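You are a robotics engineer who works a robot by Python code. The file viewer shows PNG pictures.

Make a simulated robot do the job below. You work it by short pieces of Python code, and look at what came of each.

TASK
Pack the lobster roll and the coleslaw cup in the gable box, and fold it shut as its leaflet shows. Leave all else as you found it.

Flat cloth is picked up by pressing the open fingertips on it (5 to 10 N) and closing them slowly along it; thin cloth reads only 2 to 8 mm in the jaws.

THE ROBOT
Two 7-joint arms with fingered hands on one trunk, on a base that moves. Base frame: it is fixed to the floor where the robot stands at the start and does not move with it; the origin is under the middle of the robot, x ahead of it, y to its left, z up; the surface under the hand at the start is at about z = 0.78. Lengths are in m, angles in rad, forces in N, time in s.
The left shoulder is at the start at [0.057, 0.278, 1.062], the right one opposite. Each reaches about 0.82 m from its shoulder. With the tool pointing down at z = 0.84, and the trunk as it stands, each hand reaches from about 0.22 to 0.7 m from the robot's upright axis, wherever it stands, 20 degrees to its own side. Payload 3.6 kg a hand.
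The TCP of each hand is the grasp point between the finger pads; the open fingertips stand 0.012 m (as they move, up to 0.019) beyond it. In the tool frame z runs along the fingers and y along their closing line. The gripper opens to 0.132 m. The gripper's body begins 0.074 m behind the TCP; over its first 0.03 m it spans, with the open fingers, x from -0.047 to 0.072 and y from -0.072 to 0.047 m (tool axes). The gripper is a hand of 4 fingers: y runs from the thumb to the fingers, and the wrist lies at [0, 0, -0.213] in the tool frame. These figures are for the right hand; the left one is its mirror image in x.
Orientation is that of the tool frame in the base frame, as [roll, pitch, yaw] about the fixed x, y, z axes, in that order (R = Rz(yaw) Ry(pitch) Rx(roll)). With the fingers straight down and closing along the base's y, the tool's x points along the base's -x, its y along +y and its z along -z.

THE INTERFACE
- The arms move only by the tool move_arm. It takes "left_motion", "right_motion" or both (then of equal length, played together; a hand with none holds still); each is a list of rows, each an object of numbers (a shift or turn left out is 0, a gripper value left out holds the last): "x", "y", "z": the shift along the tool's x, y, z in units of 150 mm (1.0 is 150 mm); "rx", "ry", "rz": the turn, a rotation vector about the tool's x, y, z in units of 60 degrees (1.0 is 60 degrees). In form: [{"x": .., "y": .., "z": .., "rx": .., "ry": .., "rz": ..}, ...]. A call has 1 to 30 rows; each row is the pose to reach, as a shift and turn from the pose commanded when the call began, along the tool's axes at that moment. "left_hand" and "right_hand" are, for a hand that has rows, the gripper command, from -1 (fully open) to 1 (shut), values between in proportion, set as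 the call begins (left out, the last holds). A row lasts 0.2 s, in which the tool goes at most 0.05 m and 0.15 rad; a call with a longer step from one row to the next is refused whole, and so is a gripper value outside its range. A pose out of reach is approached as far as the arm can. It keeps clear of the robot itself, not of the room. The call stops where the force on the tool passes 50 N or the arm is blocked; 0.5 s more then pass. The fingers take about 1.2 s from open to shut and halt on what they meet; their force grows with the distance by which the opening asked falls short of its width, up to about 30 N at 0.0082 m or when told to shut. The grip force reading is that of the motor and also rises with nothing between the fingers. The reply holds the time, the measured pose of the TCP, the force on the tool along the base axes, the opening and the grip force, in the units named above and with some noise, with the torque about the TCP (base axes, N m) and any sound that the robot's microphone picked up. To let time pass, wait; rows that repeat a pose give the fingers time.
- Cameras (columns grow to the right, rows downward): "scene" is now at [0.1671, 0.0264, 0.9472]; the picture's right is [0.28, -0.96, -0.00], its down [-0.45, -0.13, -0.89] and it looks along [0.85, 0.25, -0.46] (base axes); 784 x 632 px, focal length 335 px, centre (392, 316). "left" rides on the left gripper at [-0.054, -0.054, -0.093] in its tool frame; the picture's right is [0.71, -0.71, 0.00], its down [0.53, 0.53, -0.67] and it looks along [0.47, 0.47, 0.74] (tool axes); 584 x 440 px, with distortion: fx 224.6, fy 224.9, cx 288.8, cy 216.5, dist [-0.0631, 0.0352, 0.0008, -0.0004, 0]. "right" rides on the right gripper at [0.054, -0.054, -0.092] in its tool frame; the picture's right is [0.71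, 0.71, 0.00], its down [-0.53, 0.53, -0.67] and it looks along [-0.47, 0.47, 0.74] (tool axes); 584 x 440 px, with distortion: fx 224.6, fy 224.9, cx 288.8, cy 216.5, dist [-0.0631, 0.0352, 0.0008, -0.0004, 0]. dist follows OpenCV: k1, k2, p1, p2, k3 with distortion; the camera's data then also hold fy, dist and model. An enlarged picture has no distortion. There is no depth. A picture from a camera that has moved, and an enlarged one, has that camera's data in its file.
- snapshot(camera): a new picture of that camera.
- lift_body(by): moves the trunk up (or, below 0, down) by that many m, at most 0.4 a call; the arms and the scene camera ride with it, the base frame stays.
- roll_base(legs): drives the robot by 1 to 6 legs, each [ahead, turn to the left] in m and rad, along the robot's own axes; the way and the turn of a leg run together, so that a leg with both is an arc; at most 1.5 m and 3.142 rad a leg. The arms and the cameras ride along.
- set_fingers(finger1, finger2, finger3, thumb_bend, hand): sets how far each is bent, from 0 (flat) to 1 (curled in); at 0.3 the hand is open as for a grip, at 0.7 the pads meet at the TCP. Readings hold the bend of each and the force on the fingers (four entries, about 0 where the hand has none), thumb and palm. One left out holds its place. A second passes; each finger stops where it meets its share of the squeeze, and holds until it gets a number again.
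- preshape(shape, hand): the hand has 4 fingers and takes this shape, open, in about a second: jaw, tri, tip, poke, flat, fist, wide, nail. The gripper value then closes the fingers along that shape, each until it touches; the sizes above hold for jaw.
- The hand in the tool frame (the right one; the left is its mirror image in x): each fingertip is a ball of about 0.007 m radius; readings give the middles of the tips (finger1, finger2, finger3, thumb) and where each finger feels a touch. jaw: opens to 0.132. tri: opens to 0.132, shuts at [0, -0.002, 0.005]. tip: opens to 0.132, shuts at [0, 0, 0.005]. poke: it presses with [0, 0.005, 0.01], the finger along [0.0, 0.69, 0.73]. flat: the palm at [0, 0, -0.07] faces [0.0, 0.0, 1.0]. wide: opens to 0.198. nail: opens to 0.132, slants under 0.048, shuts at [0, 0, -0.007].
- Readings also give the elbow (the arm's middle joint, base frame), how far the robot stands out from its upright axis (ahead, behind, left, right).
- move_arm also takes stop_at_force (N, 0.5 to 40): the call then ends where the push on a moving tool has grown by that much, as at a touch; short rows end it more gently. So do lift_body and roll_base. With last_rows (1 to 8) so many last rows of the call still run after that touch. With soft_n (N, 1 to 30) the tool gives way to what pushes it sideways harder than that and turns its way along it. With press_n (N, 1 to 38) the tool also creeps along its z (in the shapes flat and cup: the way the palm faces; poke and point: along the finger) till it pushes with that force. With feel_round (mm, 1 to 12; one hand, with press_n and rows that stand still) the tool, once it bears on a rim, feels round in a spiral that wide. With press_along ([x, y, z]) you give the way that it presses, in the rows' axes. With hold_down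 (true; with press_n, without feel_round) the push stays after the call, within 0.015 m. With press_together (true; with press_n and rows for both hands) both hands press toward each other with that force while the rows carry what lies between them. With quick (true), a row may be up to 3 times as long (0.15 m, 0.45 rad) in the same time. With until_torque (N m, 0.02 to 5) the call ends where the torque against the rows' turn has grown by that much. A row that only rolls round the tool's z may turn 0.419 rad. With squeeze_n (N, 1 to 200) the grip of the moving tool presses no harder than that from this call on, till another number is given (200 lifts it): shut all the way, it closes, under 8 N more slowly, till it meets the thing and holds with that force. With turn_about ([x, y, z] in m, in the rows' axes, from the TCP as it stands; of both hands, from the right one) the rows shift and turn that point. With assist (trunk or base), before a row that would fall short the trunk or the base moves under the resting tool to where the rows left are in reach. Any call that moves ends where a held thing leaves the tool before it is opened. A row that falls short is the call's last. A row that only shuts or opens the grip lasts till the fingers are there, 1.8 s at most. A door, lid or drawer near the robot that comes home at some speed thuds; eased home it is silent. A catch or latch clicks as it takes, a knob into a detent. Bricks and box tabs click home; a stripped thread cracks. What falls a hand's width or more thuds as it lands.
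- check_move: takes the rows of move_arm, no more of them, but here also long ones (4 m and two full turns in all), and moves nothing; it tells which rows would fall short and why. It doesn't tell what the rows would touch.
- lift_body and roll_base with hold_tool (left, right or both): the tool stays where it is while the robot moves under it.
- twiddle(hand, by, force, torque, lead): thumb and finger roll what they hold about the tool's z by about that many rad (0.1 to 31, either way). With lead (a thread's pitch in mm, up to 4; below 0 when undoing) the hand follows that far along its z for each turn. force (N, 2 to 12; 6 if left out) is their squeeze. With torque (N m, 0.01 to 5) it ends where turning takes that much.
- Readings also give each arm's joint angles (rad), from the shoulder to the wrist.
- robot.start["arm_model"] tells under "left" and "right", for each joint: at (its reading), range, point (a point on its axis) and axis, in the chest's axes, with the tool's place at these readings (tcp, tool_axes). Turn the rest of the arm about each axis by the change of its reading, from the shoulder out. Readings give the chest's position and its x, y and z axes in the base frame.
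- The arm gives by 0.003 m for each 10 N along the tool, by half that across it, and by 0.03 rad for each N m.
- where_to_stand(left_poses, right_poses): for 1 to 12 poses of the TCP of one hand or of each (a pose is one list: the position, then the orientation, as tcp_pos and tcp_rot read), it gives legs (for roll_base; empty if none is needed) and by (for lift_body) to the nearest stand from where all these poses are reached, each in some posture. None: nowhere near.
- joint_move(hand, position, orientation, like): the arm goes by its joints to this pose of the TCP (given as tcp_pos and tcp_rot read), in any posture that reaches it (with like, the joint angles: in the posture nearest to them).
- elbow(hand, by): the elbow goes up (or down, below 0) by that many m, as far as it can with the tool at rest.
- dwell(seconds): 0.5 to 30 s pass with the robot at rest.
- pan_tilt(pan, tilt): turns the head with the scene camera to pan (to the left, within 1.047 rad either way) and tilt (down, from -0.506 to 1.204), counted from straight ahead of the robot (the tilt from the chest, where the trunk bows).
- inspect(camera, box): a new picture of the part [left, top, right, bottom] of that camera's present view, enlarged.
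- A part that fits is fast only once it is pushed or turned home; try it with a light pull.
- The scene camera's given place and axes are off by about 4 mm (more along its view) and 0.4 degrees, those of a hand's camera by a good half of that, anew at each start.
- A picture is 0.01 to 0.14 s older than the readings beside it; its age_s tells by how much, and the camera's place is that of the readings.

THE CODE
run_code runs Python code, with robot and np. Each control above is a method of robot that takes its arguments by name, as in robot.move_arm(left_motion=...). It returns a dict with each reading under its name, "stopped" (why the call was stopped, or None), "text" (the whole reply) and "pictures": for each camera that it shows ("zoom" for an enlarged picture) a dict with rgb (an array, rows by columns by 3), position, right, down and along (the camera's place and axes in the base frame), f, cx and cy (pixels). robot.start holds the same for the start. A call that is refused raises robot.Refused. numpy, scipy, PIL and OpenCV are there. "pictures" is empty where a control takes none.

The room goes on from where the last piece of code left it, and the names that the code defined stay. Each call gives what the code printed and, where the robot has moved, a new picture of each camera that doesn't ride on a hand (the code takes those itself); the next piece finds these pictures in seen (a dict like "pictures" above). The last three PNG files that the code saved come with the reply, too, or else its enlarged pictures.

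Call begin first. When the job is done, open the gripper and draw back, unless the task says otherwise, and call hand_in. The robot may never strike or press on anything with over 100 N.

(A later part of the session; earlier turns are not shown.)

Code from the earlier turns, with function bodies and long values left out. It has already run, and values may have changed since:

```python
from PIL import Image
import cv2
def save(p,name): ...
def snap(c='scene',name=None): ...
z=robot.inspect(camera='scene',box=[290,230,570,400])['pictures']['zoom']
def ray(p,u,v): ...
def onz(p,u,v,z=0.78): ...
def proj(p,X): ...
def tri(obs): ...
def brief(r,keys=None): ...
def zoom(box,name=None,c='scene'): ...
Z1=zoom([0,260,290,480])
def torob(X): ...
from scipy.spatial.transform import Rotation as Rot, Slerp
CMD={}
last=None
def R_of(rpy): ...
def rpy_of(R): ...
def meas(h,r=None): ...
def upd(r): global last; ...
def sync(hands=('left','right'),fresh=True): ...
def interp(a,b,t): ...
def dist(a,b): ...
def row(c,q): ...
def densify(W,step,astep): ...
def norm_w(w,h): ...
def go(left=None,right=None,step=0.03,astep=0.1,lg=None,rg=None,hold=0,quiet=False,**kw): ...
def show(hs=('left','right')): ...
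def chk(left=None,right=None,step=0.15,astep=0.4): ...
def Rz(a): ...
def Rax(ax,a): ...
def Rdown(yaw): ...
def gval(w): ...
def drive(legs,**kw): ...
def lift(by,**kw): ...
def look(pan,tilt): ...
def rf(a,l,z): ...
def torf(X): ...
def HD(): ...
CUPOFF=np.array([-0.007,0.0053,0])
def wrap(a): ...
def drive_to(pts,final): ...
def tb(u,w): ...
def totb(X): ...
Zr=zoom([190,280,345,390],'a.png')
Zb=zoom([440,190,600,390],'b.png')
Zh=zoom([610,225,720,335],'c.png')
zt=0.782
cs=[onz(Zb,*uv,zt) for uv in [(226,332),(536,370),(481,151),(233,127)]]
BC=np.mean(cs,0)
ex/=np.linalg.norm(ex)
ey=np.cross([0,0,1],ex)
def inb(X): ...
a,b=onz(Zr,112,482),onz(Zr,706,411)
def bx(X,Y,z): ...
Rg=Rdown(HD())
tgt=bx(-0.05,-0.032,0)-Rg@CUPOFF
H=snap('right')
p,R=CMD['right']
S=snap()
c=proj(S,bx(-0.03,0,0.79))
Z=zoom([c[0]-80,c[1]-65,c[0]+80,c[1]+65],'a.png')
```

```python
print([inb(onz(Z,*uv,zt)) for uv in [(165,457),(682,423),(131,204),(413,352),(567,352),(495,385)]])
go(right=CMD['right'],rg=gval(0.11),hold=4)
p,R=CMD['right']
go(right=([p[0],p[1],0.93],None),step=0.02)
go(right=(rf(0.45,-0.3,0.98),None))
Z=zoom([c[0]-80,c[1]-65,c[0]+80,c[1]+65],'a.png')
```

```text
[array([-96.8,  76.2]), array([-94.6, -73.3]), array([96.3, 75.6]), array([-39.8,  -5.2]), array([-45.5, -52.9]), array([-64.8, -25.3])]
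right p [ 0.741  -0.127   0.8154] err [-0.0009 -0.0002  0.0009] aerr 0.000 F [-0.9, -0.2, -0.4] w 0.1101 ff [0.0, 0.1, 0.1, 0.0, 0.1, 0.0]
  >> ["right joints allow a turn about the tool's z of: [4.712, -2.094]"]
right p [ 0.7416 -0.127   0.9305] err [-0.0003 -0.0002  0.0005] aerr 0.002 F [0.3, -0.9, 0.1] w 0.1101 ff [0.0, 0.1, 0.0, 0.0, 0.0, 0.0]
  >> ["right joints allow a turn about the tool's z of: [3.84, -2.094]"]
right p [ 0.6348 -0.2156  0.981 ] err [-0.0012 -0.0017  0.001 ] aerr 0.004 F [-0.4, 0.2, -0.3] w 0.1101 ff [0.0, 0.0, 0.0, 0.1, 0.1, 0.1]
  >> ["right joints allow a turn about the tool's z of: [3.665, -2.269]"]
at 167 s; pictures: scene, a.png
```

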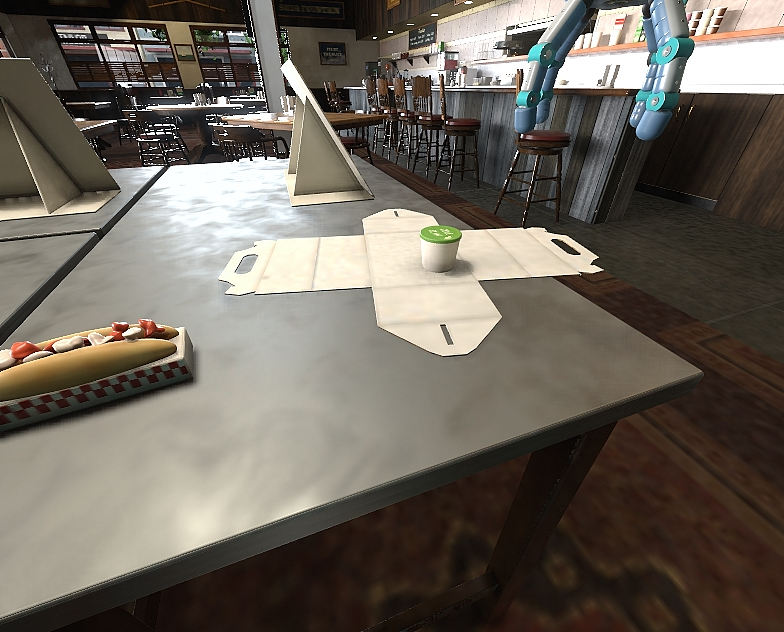

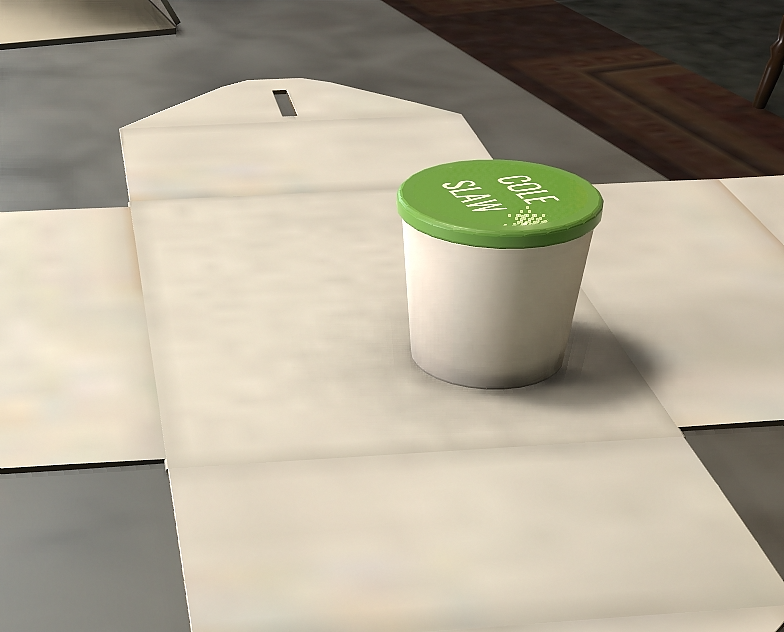

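```python
go(left=(rf(0.45,0.12,0.98),Rdown(HD())))
look(0.35,0.05)
def handpic(h,name,half=0.13,dz=-0.04):
    S=snap(); p,R=meas(h); q=p+R[:,2]*dz; c=proj(S,q); s=half*S['f']/((q-S['position'])@S['along'])
    return zoom([max(0,c[0]-s*1.24),max(0,c[1]-s),min(784,c[0]+s*1.24),min(632,c[1]+s)],name)
ims=[]
for sh,g in [('nail',None),('nail',gval(0.04)),('nail',1),('tip',1),('poke',None),('flat',None)]:
    if g is None or sh=='tip': upd(robot.preshape(shape=sh,hand='left'))
    if g is not None: go(left=CMD['left'],lg=g,hold=6,quiet=True)
    print(sh,g,last['left_bend'],last['left_fingertips'],last['left_grip_width'])
    ims.append(handpic('left',None,0.1)['rgb'])
def mosaic(ims,name,cols=3,sc=0.66):
    ims=[cv2.resize(i,(int(784*sc),int(632*sc)),interpolation=cv2.INTER_AREA) for i in ims]
    while len(ims)%cols: ims.append(ims[0]*0)
    Image.fromarray(np.vstack([np.hstack(ims[i:i+cols]) for i in range(0,len(ims),cols)])).save(name)
mosaic(ims,'a.png')
```

```text
left p [0.5525 0.1984 0.979 ] err [-0.0001  0.0006 -0.001 ] aerr 0.003 F [0.2, 0.1, 0.5] w 0.1321 ff [0.1, 0.0, 0.0, 0.0, 0.0, 0.0]
  >> ["left joints allow a turn about the tool's z of: [2.618, -3.316]"]
nail None [0.08, 0.3, 0.08, 0.22] [[-0.0941, -0.0003, -0.0074], [-0.0001, 0.074, 0.0049], [0.0945, 0.0, -0.0072], [0.0008, -0.073, 0.0047]] 0.1321
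nail 0.3939393939393939 [0.04, 0.62, 0.05, 0.51] [[-0.0978, 0.0003, -0.0099], [0.0, 0.027, -0.0075], [0.096, 0.0007, -0.0103], [-0.0001, -0.0267, -0.007]] 0.0404
nail 1 [0.17, 0.77, 0.25, 0.89] [[-0.0854, -0.0003, -0.0008], [-0.0002, 0.0033, -0.0075], [0.0783, 0.0002, 0.0029], [0.0, -0.0042, -0.0077]] 0.0
tip 1 [0.22, 0.71, 0.25, 0.71] [[-0.0789, -0.0003, 0.0016], [0.0003, 0.0026, 0.0054], [0.0783, -0.0001, 0.0035], [0.0006, -0.0034, 0.0037]] 0.0
poke None [0.77, 0.77, 0.76, 0.91] [[-0.0183, 0.0002, -0.0252], [-0.0003, 0.018, -0.0261], [0.0175, 0.0, -0.0252], [0.0001, 0.002, 0.0049]] 0.0
flat None [0.59, 0.56, 0.59, 0.79] [[-0.0187, 0.0006, 0.0139], [-0.0008, 0.0237, 0.0128], [0.019, -0.0002, 0.0116], [0.0005, 0.0202, -0.0043]] 0.1264
at 188 s; pictures: scene, a.png
```

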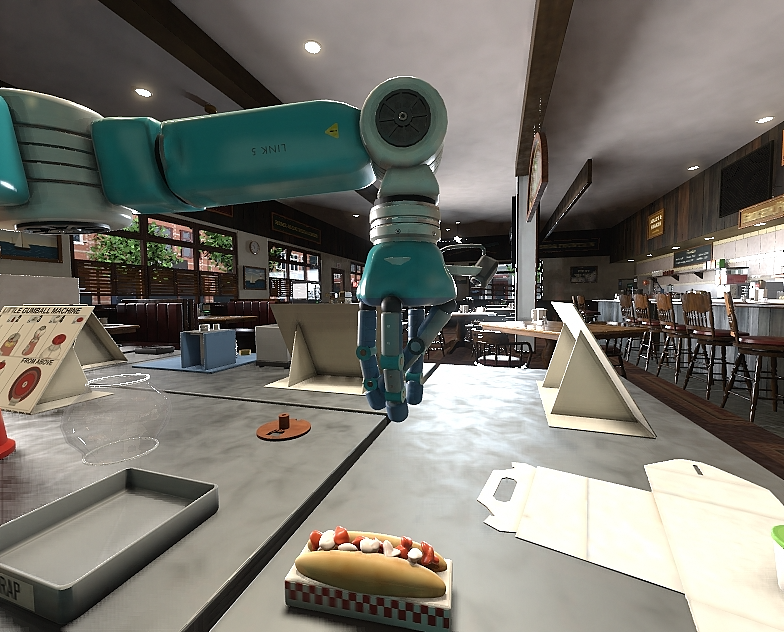

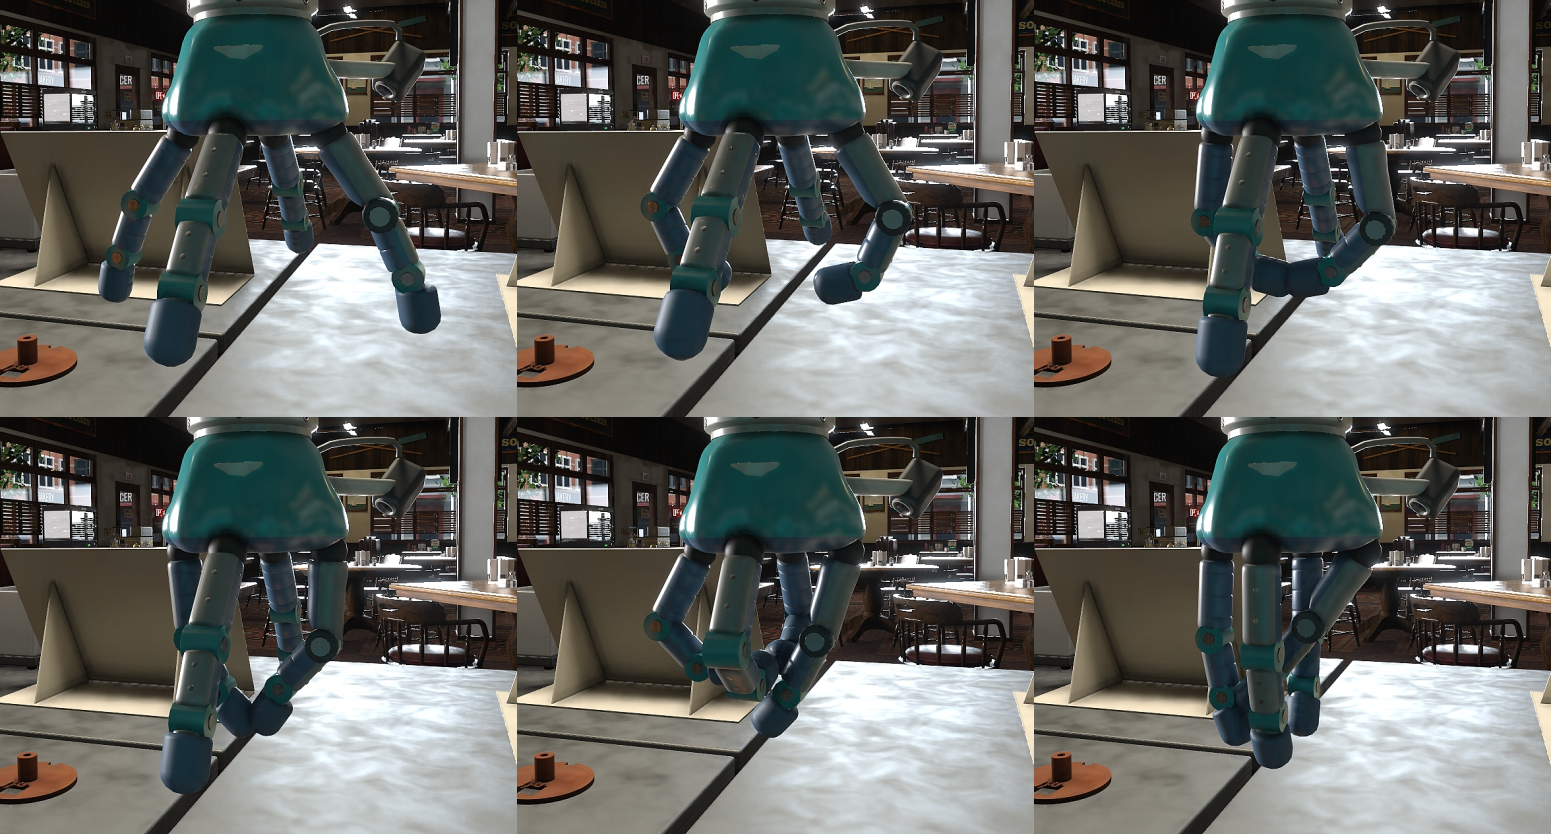

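```python
upd(robot.preshape(shape='jaw',hand='left'))
go(left=(rf(0.36,0.42,1.05),Rdown(HD())))
look(0.3,0.6)
S=snap(); c=proj(S,[0.546,0.241,0.8])
Zr2=zoom([c[0]-110,c[1]-80,c[0]+110,c[1]+80],'a.png')
RC=np.array([0.546,0.241]); Rr=Rdown(-1.221)
t=bx(0.0,0.034,0.8)
chk(right=[([RC[0],RC[1],0.93],Rr),([RC[0],RC[1],0.80],Rr),([RC[0],RC[1],0.90],Rr),([t[0],t[1],0.9],Rdown(0.02)),(t,None)])
```

```text
left p [0.4034 0.4738 1.0499] err [-0.0014 -0.0001 -0.0001] aerr 0.002 F [0.3, 0.3, -0.6] w 0.1313 ff [0.0, 0.1, 0.0, 0.0, 0.0, 0.0]
  >> ["left joints allow a turn about the tool's z of: [2.094, -3.84]"]
right hand would fall short: row 4, 5, 6, 7, 11 (row 4: the arm would meet the robot's body; short by 0.041 m and 0.122 rad; the last pose is in reach with the trunk moved by -0.05 m; with assist the robot looks for a place from which the rows are in reach)
right fingertips at the last pose, as now bent (base frame): [[0.734, -0.055, 0.795], [0.795, 0.009, 0.796], [0.858, -0.052, 0.796], [0.797, -0.115, 0.796]]
at 193 s; pictures: scene, a.png
```

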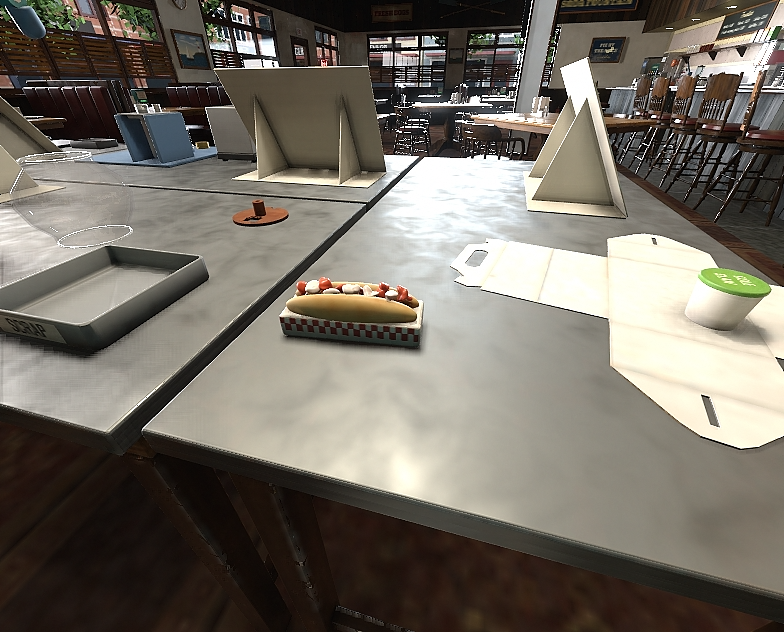

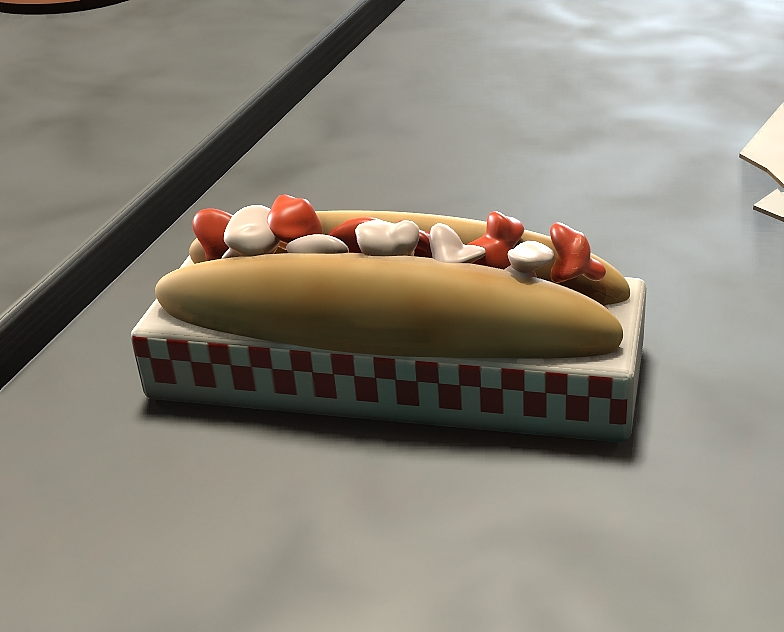

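```python
T1,e1=tri([(Zr,73,425),(Zr2,131,333)]);T2,e2=tri([(Zr,696,354),(Zr2,636,378)]);T3,e3=tri([(Zr,690,208),(Zr2,645,279)])
print(T1,T2,T3,e1,e2,e3)
a,b=onz(Zr2,146,400),onz(Zr2,630,441);print(a,b)
q=[onz(Zr2,*uv,0.802) for uv in [(131,333),(636,378),(645,279)]];print(q,(q[0]+q[2])/2,np.arctan2(*(q[1]-q[0])[[1,0]]))
RC=(q[0]+q[2])/2; ra=np.arctan2(*(q[1]-q[0])[[1,0]])
Rr=Rdown(ra)
chk(left=[([RC[0],RC[1],0.92],Rr),([RC[0],RC[1],0.797],Rr)])
upd(robot.preshape(shape='wide',hand='left'))
go(left=[([RC[0],RC[1],0.95],Rr),([RC[0],RC[1],0.87],Rr)],hold=3)
print(last['left_fingertips'])
H=snap('left','a.png')
```

```text
[0.4939 0.3016 0.8047] [0.5429 0.1566 0.8082] [0.5906 0.175  0.8096] [0.0008, 0.0008] [0.0015, 0.0015] [0.0011, 0.0011]
[0.4935 0.3    0.78  ] [0.5483 0.158  0.78  ]
[array([0.4971, 0.3042, 0.802 ]), array([0.5506, 0.1582, 0.802 ]), array([0.6018, 0.1785, 0.802 ])] [0.5494 0.2413 0.802 ] -1.2195300107071363
every row is in reach
left fingertips at the last pose, as now bent (base frame): [[0.575, 0.174, 0.792], [0.619, 0.267, 0.791], [0.525, 0.311, 0.792], [0.481, 0.217, 0.792]]
left p [0.5484 0.2423 0.8697] err [-0.001   0.001  -0.0003] aerr 0.007 F [0.1, -0.5, 0.1] w 0.1972 ff [0.1, 0.0, 0.1, 0.1, 0.0, 0.0]
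  >> ["left joints allow a turn about the tool's z of: [1.222, -4.887]"]
[[-0.102, -0.0005, -0.0151], [0.0006, 0.1038, -0.0161], [0.1017, 0.0001, -0.0154], [-0.0007, -0.1036, -0.0157]]
at 199 s; pictures: scene, a.png
```

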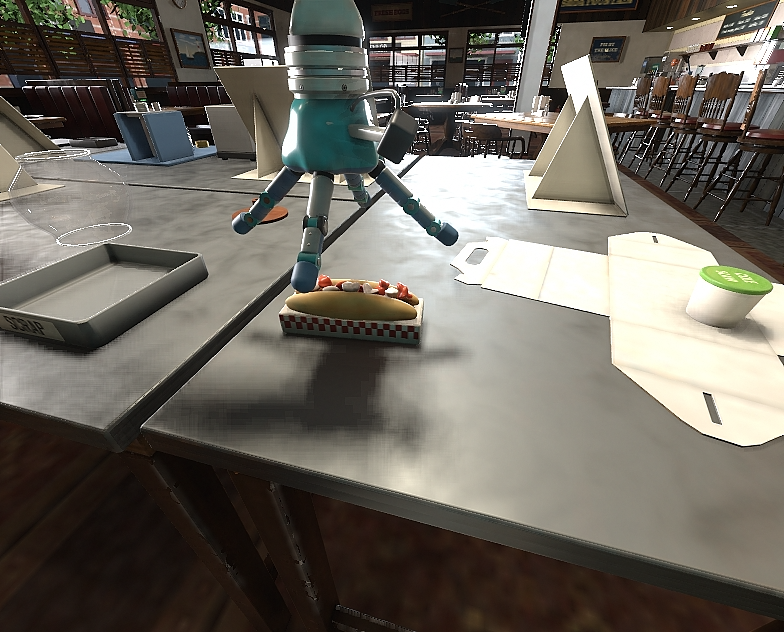

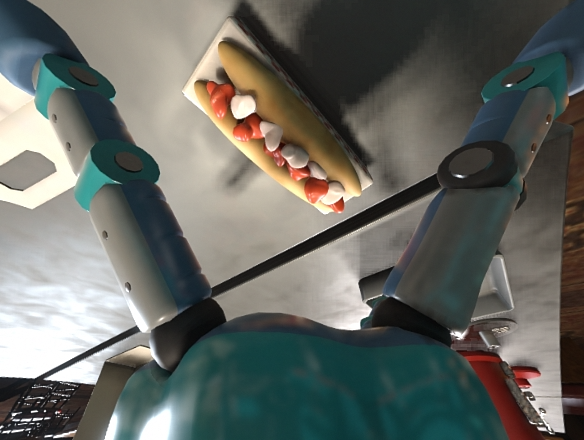

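```python
q=[onz(H,*uv,0.806) for uv in [(182,92),(228,17),(372,184),(323,213)]];print(np.array(q),np.mean(q,0))
RC=np.array([0.5455,0.2385])
go(left=[([RC[0],RC[1],0.83],Rr),([RC[0],RC[1],0.799],Rr)],step=0.012,hold=2)
go(left=CMD['left'],lg=1,hold=10,squeeze_n=6)
print(last['left_fingertips'],last.get('left_touch'))
H=snap('left','a.png')
```

```text
[[0.5926 0.176  0.806 ]
 [0.5452 0.1586 0.806 ]
 [0.4968 0.2975 0.806 ]
 [0.5449 0.3111 0.806 ]] [0.5449 0.2358 0.806 ]
left p [0.5451 0.2385 0.7988] err [-0.0004  0.     -0.0002] aerr 0.008 F [0.4, 0.0, -0.3] w 0.1971 ff [0.0, 0.0, 0.0, 0.0, 0.0, 0.0]
  >> ["left joints allow a turn about the tool's z of: [1.222, -5.061]"]
left p [0.5451 0.2397 0.8001] err [-0.0004  0.0012  0.0011] aerr 0.003 F [-0.1, -0.3, 0.7] w 0.0901 ff [2.6, 3.3, 0.0, 0.0, 3.0, 0.0]
  >> ["left joints allow a turn about the tool's z of: [1.222, -5.061]"]
[[-0.0841, -0.0003, -0.0025], [0.0, 0.0253, 0.0035], [0.0962, 0.0006, -0.0094], [-0.0004, -0.0309, 0.0055]] [[-0.0785, -0.0006, -0.0066], [0.0, 0.0207, 0.0045], None, [0.0006, -0.0259, 0.0057]]
at 208 s; pictures: scene, a.png
```

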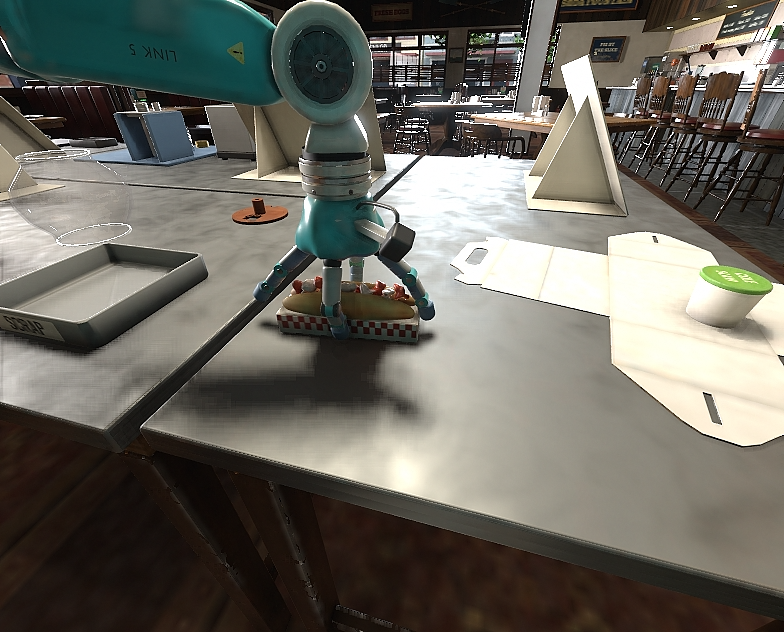

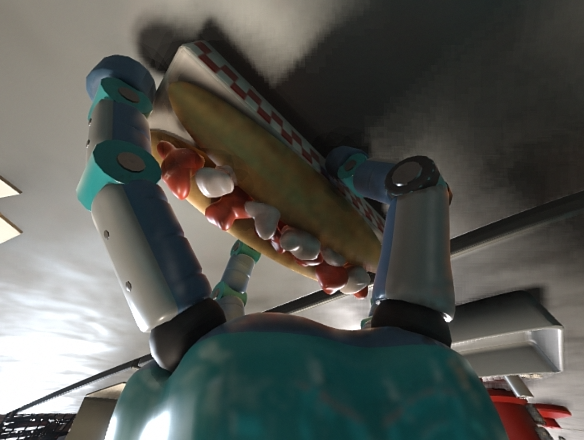

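```python
go(left=CMD['left'],lg=1,hold=8,squeeze_n=10)
print(last['left_fingertips'],last.get('left_touch'),last['left_bend'],last['left_grip_force'])
```

```text
left p [0.5452 0.2395 0.8005] err [-0.0003  0.001   0.0015] aerr 0.004 F [0.4, -0.6, -0.2] w 0.0865 ff [5.6, 6.3, 0.0, 0.0, 6.1, 0.1]
  >> ["left joints allow a turn about the tool's z of: [1.222, -5.061]"]
[[-0.082, 0.0002, -0.0013], [0.0002, 0.0237, 0.0043], [0.0874, 0.0002, -0.0029], [-0.0002, -0.0302, 0.0051]] [[-0.0767, -0.0003, -0.0059], [-0.0002, 0.0205, 0.0052], None, [0.0003, -0.0257, 0.0052]] [0.21, 0.6, 0.15, 0.56] 9.7
at 210 s; pictures: scene
```

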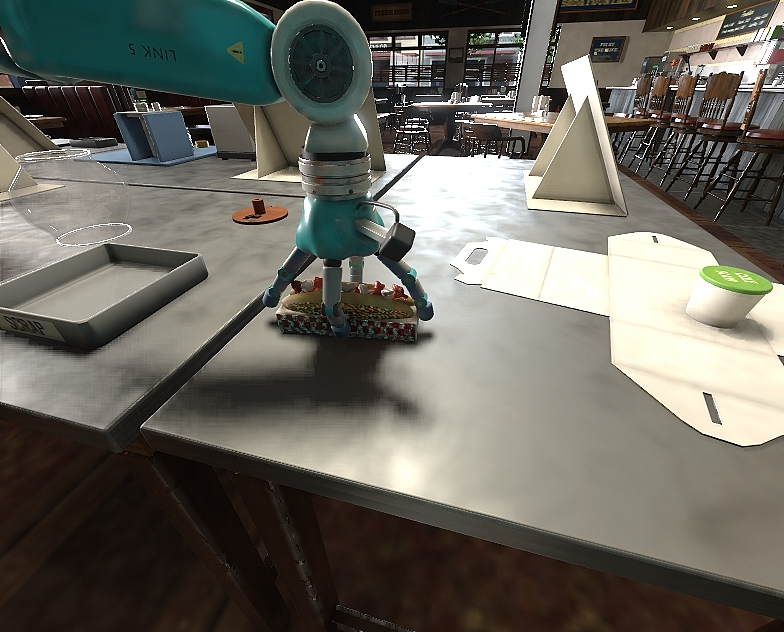

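```python
upd(robot.set_fingers(finger1=0.17,finger3=0.18,hand='left'))
print(last['left_fingertips'],last.get('left_touch'),last['left_bend'],last['left_finger forces'])
p,R=CMD['left']
go(left=(p+[0,0,0.03],None),step=0.006,hold=3)
print(last['left_fingertips'],last.get('left_touch'),last['left_mean force'])
Z=handpic('left','a.png',0.1,0)
```

```text
[[-0.0873, 0.0002, -0.0036], [0.0002, 0.0237, 0.0043], [0.086, 0.0003, -0.0023], [-0.0002, -0.0302, 0.0051]] [None, [-0.0005, 0.0181, 0.0044], None, [-0.0001, -0.0247, 0.0053]] [0.16, 0.6, 0.17, 0.56] [0.0, 6.3, 0.1, 0.0, 6.1, 0.0]
left p [0.5456 0.2379 0.8288] err [ 0.0001 -0.0006 -0.0002] aerr 0.004 F [0.1, -0.1, -1.3] w 0.0768 ff [0.0, 5.8, 0.0, 0.0, 5.8, 0.1]
  >> ["left joints allow a turn about the tool's z of: [1.222, -4.887]"]
[[-0.0873, 0.0002, -0.0036], [0.0002, 0.0237, 0.0043], [0.086, 0.0003, -0.0023], [-0.0002, -0.0302, 0.0051]] [None, [0.0002, 0.0186, 0.0048], None, [-0.0004, -0.0254, 0.0057]] [-0.02, -0.19, -1.42]
at 213 s; pictures: scene, a.png
```

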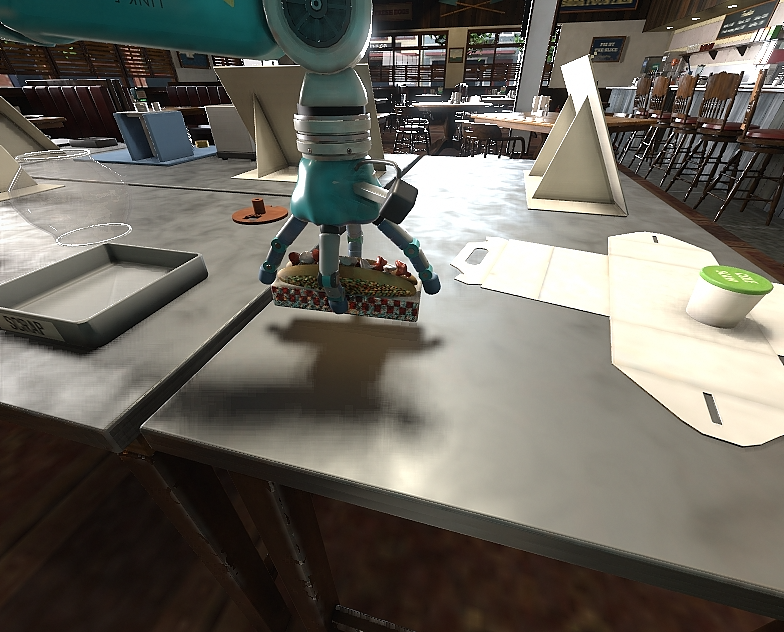

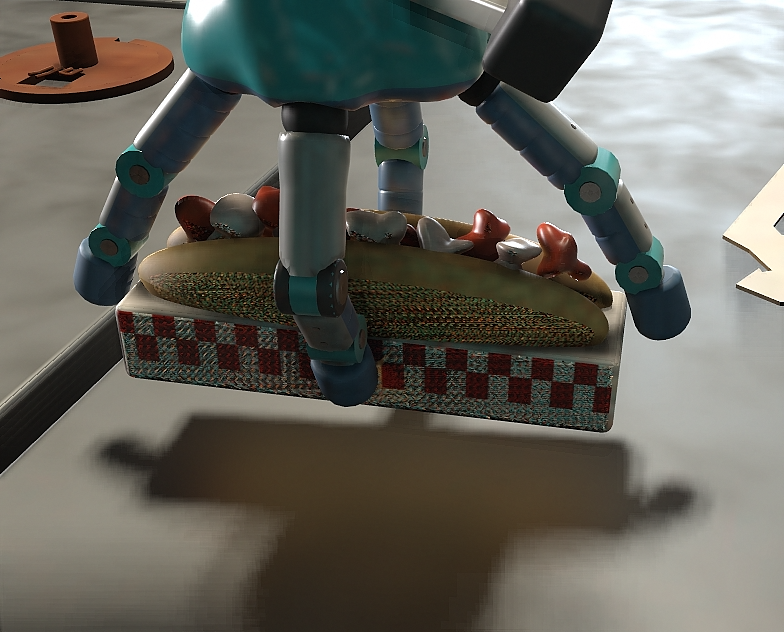

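```python
p,R=CMD['left']
go(left=[(p+[0,0,0.08],None),(rf(0.40,0.33,0.95),None)],step=0.02)
look(-0.1,0.6)
Rs=Rdown(0.02-np.pi/4)
q=bx(-0.147,0,0.82)
go(right=[(q+[0,0,0.08],Rs),(q,Rs),(q-[0,0,0.015],Rs)],step=0.025,rg=gval(0.105))
go(right=(bx(-0.147,0,0.785),None),step=0.002,stop_at_force=3)
print(last['right_fingertips'],last.get('right_touch'))
```

```text
left p [0.4622 0.3954 0.9509] err [0.0003 0.0018 0.0009] aerr 0.004 F [0.0, 0.5, -1.1] w 0.0768 ff [0.1, 5.8, 0.1, 0.0, 5.9, 0.1]
  >> ["left joints allow a turn about the tool's z of: [0.873, -5.061]"]
right p [ 0.6503 -0.0916  0.8058] err [ 0.0006 -0.0011  0.0008] aerr 0.006 F [-0.1, 0.7, -1.1] w 0.1028 ff [0.0, 0.0, 0.1, 0.0, 0.0, 0.0]
  >> ["right joints allow a turn about the tool's z of: [2.618, -3.491]"]
STOPPED: stopped in row 7 (right hand): the force on the tool changed by as much as was asked; the commanded pose now lies on the row's line, as far along as the tool got
right p [ 0.6508 -0.0917  0.7939] err [0. 0. 0.] aerr 0.000 F [0.8, -0.4, 1.3] w 0.1027 ff [0.9, 0.0, 0.0, 0.0, 0.1, 0.0]
  >> ["right joints allow a turn about the tool's z of: [2.618, -3.491]", "stopped in row 7 (right hand): the force on the tool changed by as much as was asked; the commanded pose now lies on the row's line, as far along as the tool got"]
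[[0.0606, 0.0001, 0.0051], [-0.0002, 0.059, 0.0049], [-0.0576, 0.0002, 0.0049], [0.0007, -0.0594, 0.0044]] [[0.0635, -0.001, 0.0125], None, None, None]
at 222 s; pictures: scene
```

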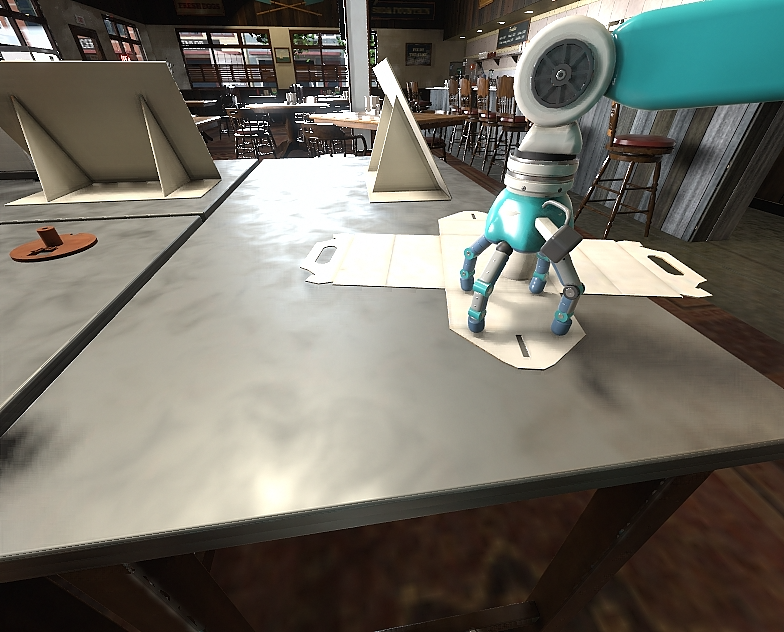

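```python
p,R=CMD['right']
tq=rf(0.36,-0.02,p[2]); Rt=Rz(HD()-0.02)@R
r=chk(right=(tq,Rt))
if 'every row' in r['text']:
    go(right=CMD['right'],hold=6,press_n=8)
    p,R=CMD['right']; tq[2]=p[2]
    go(right=(tq,Rt),step=0.009,press_n=8)
```

```text
every row is in reach
right fingertips at the last pose, as now bent (base frame): [[0.441, 0.077, 0.79], [0.524, 0.093, 0.79], [0.539, 0.012, 0.79], [0.458, -0.006, 0.79]]
right p [ 0.6496 -0.0906  0.7936] err [0. 0. 0.] aerr 0.000 F [-2.5, -0.1, 9.1] w 0.1047 ff [4.6, 0.0, 4.1, 0.0, 0.0, 0.1]
  >> ["right joints allow a turn about the tool's z of: [2.618, -3.491]"]
right p [0.4933 0.0418 0.7924] err [0. 0. 0.] aerr 0.000 F [2.6, -0.6, 8.4] w 0.1046 ff [3.1, 1.7, 1.7, 0.0, 2.3, 0.1]
  >> ["right joints allow a turn about the tool's z of: [2.443, -3.84]"]
at 229 s; pictures: scene
```

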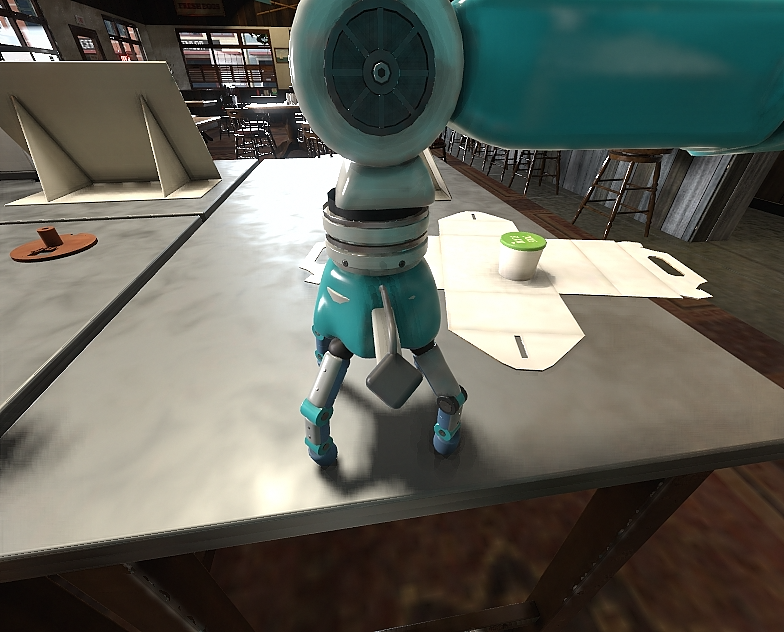

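```python
p,R=CMD['right']
go(right=(p+[0,0,0.1],None),step=0.02)
go(right=(rf(0.42,-0.33,0.95),Rdown(HD())))
S=snap(); c=proj(S,bx(-0.03,0,0.78))
Z=zoom([c[0]-120,c[1]-80,c[0]+120,c[1]+110],'a.png')
for X,Y in [(-.096,.074),(-.096,-.074),(-.1865,.073),(-.1865,-.073),(-.2455,.012)]: print(proj(Z,bx(X,Y,zt)))
```

```text
right p [0.4932 0.0425 0.8897] err [-0.0001  0.0007 -0.0027] aerr 0.002 F [-0.2, -0.4, 0.5] w 0.105 ff [0.0, 0.1, 0.0, 0.0, 0.0, 0.0]
  >> ["right joints allow a turn about the tool's z of: [2.094, -3.84]"]
right p [ 0.6116 -0.2469  0.948 ] err [-0.001   0.0024 -0.002 ] aerr 0.005 F [-0.3, 0.2, 0.1] w 0.105 ff [0.0, 0.0, 0.0, 0.0, 0.0, 0.0]
  >> ["right joints allow a turn about the tool's z of: [3.665, -2.269]"]
[236.8391 328.2933]
[607.1665 343.2184]
[253.0511 459.1956]
[692.9328 480.3767]
[473.6778 587.9621]
at 233 s; pictures: scene, a.png
```

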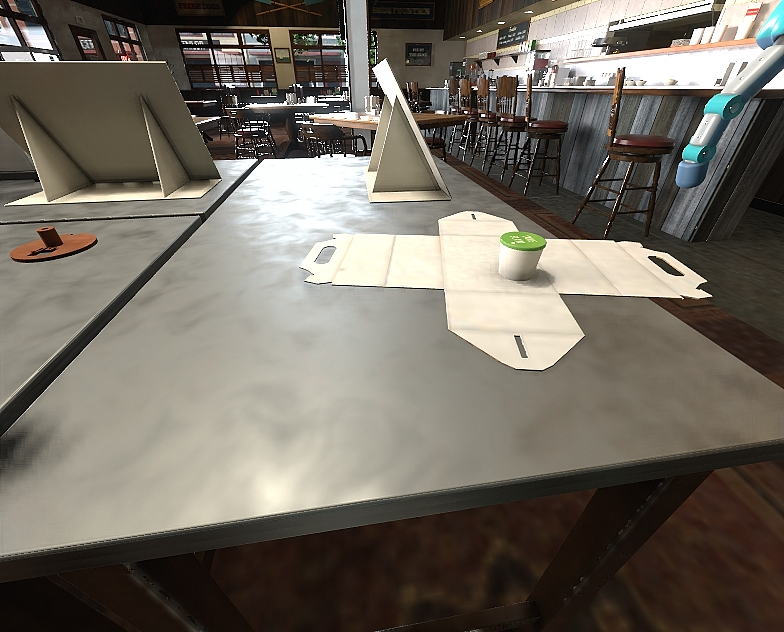

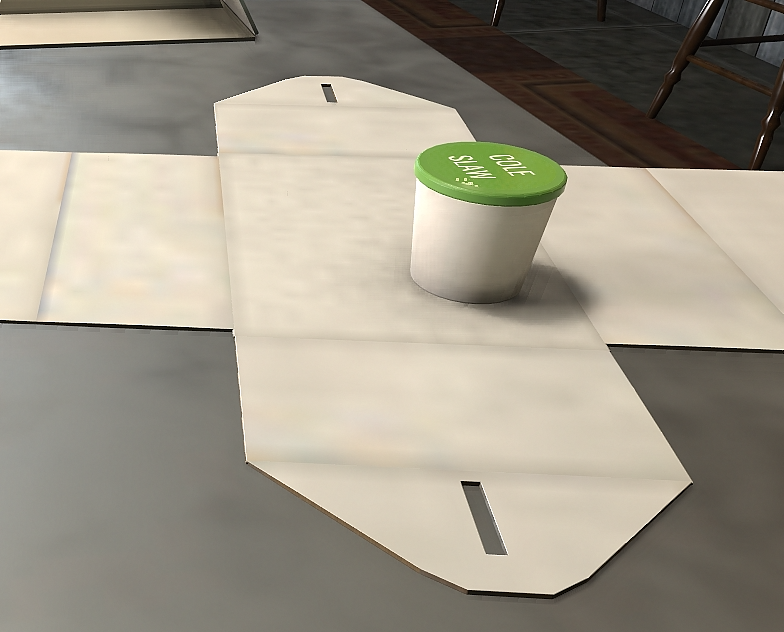

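```python
go(left=(rf(0.40,0.28,0.96),None),right=(rf(0.38,-0.25,0.96),None),step=0.02)
lift(0.1)
drive([[-0.25,0]])
st=bx(0.0,-0.56,0)[:2]
print(st,totb(st))
drive_to([tb(-0.5,-0.62),bx(0,-0.85,0)[:2]],np.pi/2+0.02)
show()
look(0,0.7)
```

```text
left p [0.472  0.3445 0.9597] err [ 0.0002 -0.0002 -0.0003] aerr 0.005 F [-0.8, 0.8, -2.0] w 0.0768 ff [0.0, 5.8, 0.1, 0.1, 5.7, 0.0]
right p [ 0.5566 -0.1791  0.9575] err [-0.0009 -0.0004 -0.0025] aerr 0.004 F [-0.2, -0.7, -0.3] w 0.105 ff [0.0, 0.0, 0.0, 0.0, 0.0, 0.0]
  >> ["left joints allow a turn about the tool's z of: [1.047, -4.887]", "right joints allow a turn about the tool's z of: [3.316, -2.618]"]
None [0.1402, -0.0076, 1.2167] [0.9798, 0.1995, -0.0124] [-0.493, 0.183]
None [-0.1077, -0.0566, 0.198] [0.458, 0.261, 0.587, 0.574]
[ 0.8082 -0.6474] [ 0.2196 -0.3923]
None [0.1879, -1.0614, -1.291] [0.457, 0.251, 0.586, 0.574]
None [0.832, -0.9688, 0.192] [0.457, 0.25, 0.587, 0.573]
None [0.8947, -0.962, 1.602] [0.458, 0.25, 0.588, 0.572]
left p [ 0.5984 -0.5655  1.0581] err [0. 0. 0.] aerr 0.000 F [0.0, 0.5, -1.8] w 0.0766 ff [0.0, 5.4, 0.2, 0.1, 5.5, 0.0]
right p [ 1.1304 -0.5726  1.0557] err [0. 0. 0.] aerr 0.000 F [0.2, 0.1, -0.4] w 0.1051 ff [0.0, 0.0, 0.1, 0.1, 0.1, 0.0]
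at 265 s; pictures: scene
```

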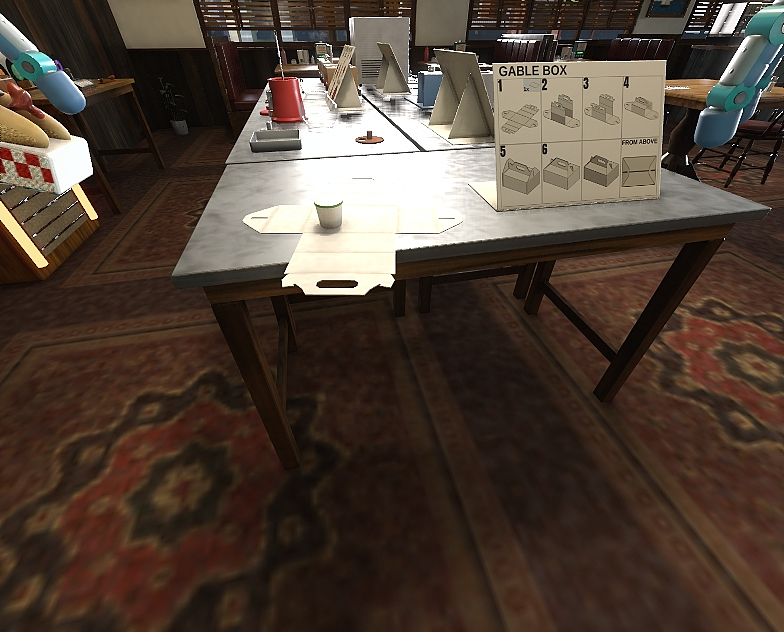

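```python
drive([[0.17,0.45],[0.17,-0.46]])
look(0,0.9)
print(torf(BC))
```

```text
None [0.8009, -0.6423, 1.58] [0.457, 0.259, 0.588, 0.573]
[ 0.5473 -0.0001  0.782 ]
at 270 s; pictures: scene
```

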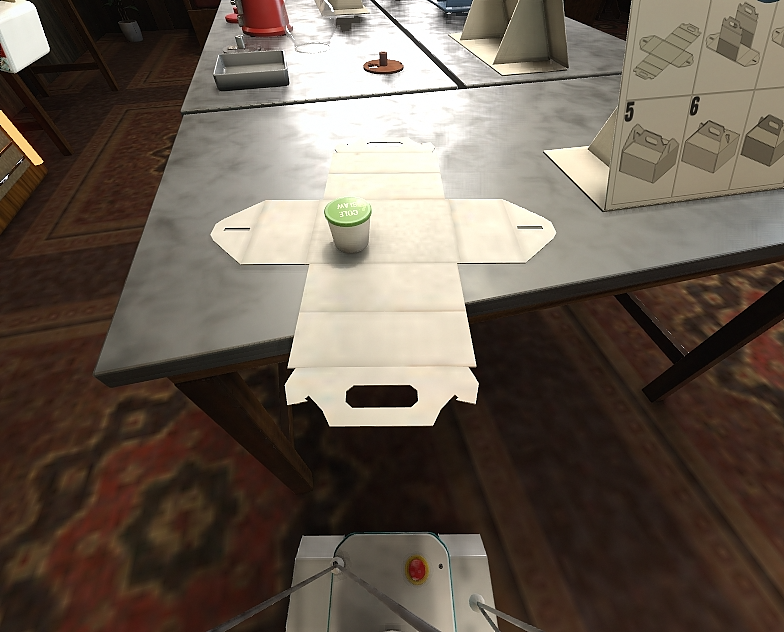

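```python
drive([[0.06,0]])
lift(-0.08)
look(0,0.8)
S=snap(); c=proj(S,bx(0,0,0.78))
Z=zoom([c[0]-230,c[1]-130,c[0]+230,c[1]+150],'a.png')
for X,Y in [(-.096,-.074),(.096,-.074),(.096,.074),(-.1865,-.073),(.1865,-.073),(-.1865,.073),(.1865,.073)]: print(proj(Z,bx(X,Y,zt)))
```

```text
None [0.7975, -0.5757, 1.582] [0.456, 0.259, 0.588, 0.573]
None [0.8029, -0.5716, 1.134] [-0.0112, 0.9993, -0.0343] [-0.413, 0.263]
[232.567  368.3686]
[552.9757 366.6158]
[514.3141 241.4781]
[ 81.4344 368.0905]
[702.6343 364.6991]
[151.2751 243.6535]
[630.3133 241.6431]
at 275 s; pictures: scene, a.png
```

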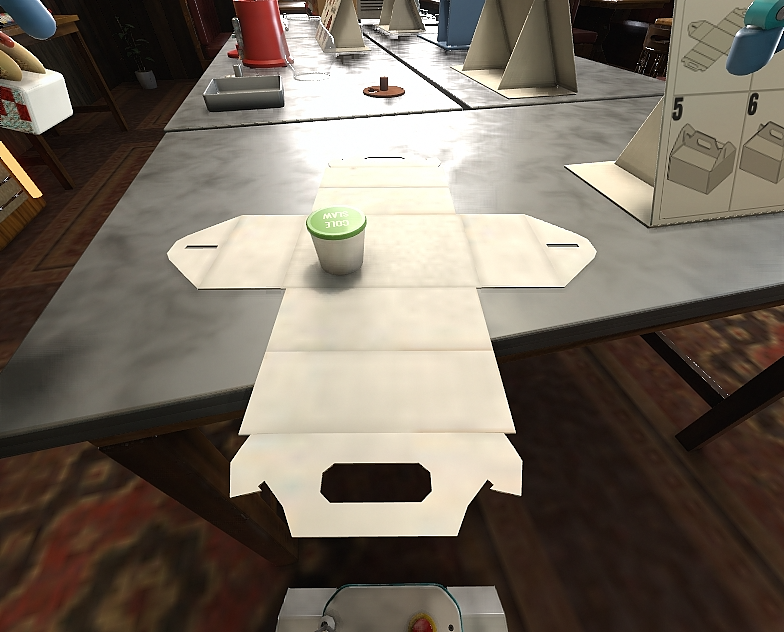

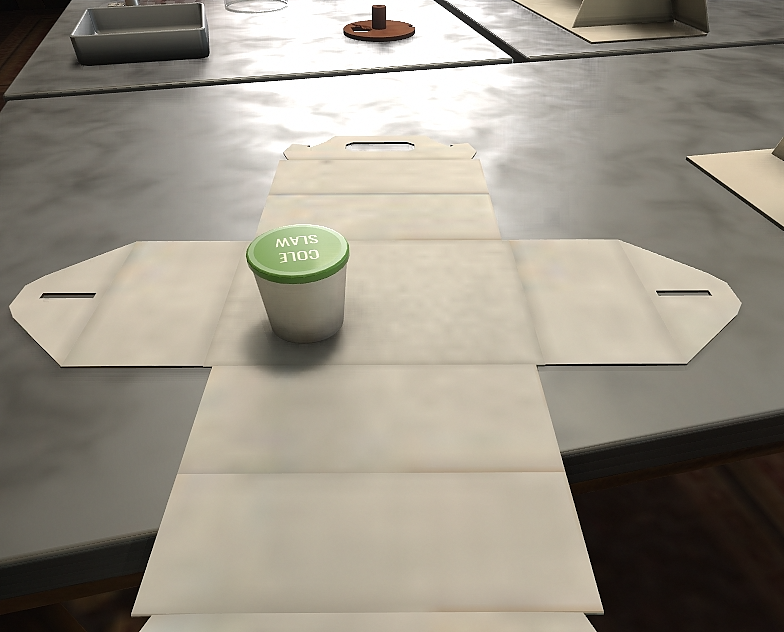

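```python
from scipy.optimize import least_squares
Zf=Z
def corr(p,c):
    q=dict(p); M=np.array([p['right'],p['down'],p['along']]).T
    q['position']=np.array(p['position'])+M@c[:3]; M=M@Rot.from_rotvec(c[3:6]).as_matrix()
    q['right'],q['down'],q['along']=M.T; return q
obs=[(z,[('b',-1,1,302,347),('b',-1,-1,494,343),('b',1,-1,453,205),('b',1,1,295,207),('e',-1,1,307,432),('e',-1,-1,517,429),('r',-1,1,103,350),('r',1,1,127,210),('r',-1,-1,689,338),('r',1,-1,618,202)]),
(Z1,[('b',-1,-1,281,288),('b',1,-1,487,326),('b',1,1,607,212),('b',-1,1,427,184),('e',-1,-1,194,271),('e',-1,1,344,174),('e',1,-1,589,344),('e',1,1,696,226),('r',-1,-1,72,438),('r',1,-1,303,493)]),
(Zb,[('b',-1,1,226,332),('b',-1,-1,536,370),('b',1,-1,481,151),('b',1,1,233,127),('e',-1,1,222,468),('e',-1,-1,571,516),('e',1,1,236,57),('e',1,-1,459,76)]),
(Zf,[('b',-1,-1,213,365),('b',1,-1,536,364),('b',1,1,501,239),('e',-1,-1,61,366),('e',1,-1,688,363),('e',-1,1,137,241),('e',1,1,620,239),('r',-1,-1,133,614),('r',1,-1,603,612),('r',-1,1,280,159),('r',1,1,480,159)])]
def res(x):
    c=x[:6]; R=Rz(x[8]); o=np.array([x[6],x[7],0.7818]); a,b,e,rr,b2=x[9:14]; out=[]
    for p,pts in obs:
        q=corr(p,c)
        for k,sx,sy,u,v in pts:
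            m={'b':(a,b),'e':(e,b2),'r':(a,rr)}[k]
            out+=list(proj(q,o+R@[sx*m[0],sy*m[1],0])-[u,v])
    return np.r_[out,c[:3]/0.004,c[3:]/0.007]
sol=least_squares(res,np.r_[np.zeros(6),0.79,-0.09,0.02,.096,.074,.1865,.228,.0735])
print(sol.x,np.std(sol.fun)); print(np.round(sol.fun,1))
print(np.sqrt(np.diag(np.linalg.inv(sol.jac.T@sol.jac))))
```

```text
[ 0.0001  0.0021  0.0069  0.0006  0.0076  0.0098  0.79   -0.0902  0.0076
  0.0946  0.0727  0.1839  0.2237  0.0719] 0.9395660556317864
[-0.  -1.3 -0.3 -0.3  1.2 -0.  -0.1  0.2  0.7  0.8  0.3  0.2 -1.3 -1.1
  1.6 -0.6  2.6  1.5  0.9  0.7  0.6 -0.3 -2.9 -0.3 -1.3  0.6 -0.8  0.9
 -0.  -0.5  2.  -0.9 -1.   0.2 -0.3  1.2 -0.1 -1.   1.5 -0.3 -1.3 -0.1
 -0.9 -1.2 -1.2 -0.4 -0.2  0.2 -0.8  1.  -0.6  0.1  0.9 -0.4  0.6 -0.2
  0.4  1.2  0.4  0.2  0.5  0.2 -0.1  0.1 -0.2 -0.7 -1.   0.6 -1.5  0.2
  0.7  0.6  2.2 -1.2 -0.5  0.8 -0.9 -0.1  0.   0.5  1.7  0.1  1.1  1.4]
[0.0008 0.0005 0.0008 0.0009 0.0009 0.0009 0.0004 0.0003 0.0013 0.0002
 0.0002 0.0003 0.0004 0.0002]
at 275 s; pictures: none, as the robot has not moved
```

```python
CAL={'scene':sol.x[:6].copy(),'left':np.zeros(6),'right':np.zeros(6)}
def snap(c='scene',name=None):
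    p=robot.snapshot(camera=c)['pictures'][c]
    if name: save(p,name)
    q=corr(p,CAL[c]); q['raw']=p; return q
def zoom(box,name=None,c='scene'):
    box=[float(b) for b in box]
    p=robot.inspect(camera=c,box=box)['pictures']['zoom']
    if name: save(p,name)
    q=corr(p,CAL[c]); q['raw']=p; return q
def setbox(x,y,yaw):
    global BC,ex,ey,BY
    BC=np.array([x,y,0.7818]);BY=yaw;ex=np.array([np.cos(yaw),np.sin(yaw),0]);ey=np.array([-ex[1],ex[0],0])
setbox(*sol.x[6:9]); zt=0.7818
Zf2=corr(Zf,CAL['scene'])
print('cup',inb(onz(Zf2,298,250,0.835)),inb(onz(Zf2,272,325,zt)),inb(onz(Zf2,343,325,zt)))
Rp=Rdown(BY); t=bx(0.012,0.033,0)-Rp@np.array([0.0,-0.003,0])
r=chk(left=[([t[0],t[1],0.93],Rp),([t[0],t[1],0.80],Rp)])
if 'every row' in r['text']:
    go(left=[([t[0],t[1],0.93],Rp),([t[0],t[1],0.85],Rp)],step=0.015,hold=2)
    H=snap('left','a.png')
```

```text
cup [-42.9 -34.7] [-65.8 -33.5] [-20.9 -33.9]
every row is in reach
left fingertips at the last pose, as now bent (base frame): [[0.889, -0.054, 0.805], [0.802, -0.03, 0.796], [0.716, -0.055, 0.802], [0.802, -0.083, 0.795]]
left p [ 0.8027 -0.0548  0.8499] err [ 0.001  -0.0007 -0.0001] aerr 0.005 F [-0.7, 0.6, -2.0] w 0.0766 ff [0.0, 5.1, 0.1, 0.0, 5.1, 0.1]
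  >> ["left joints allow a turn about the tool's z of: [0.873, -5.236]"]
at 281 s; pictures: scene, a.png
```

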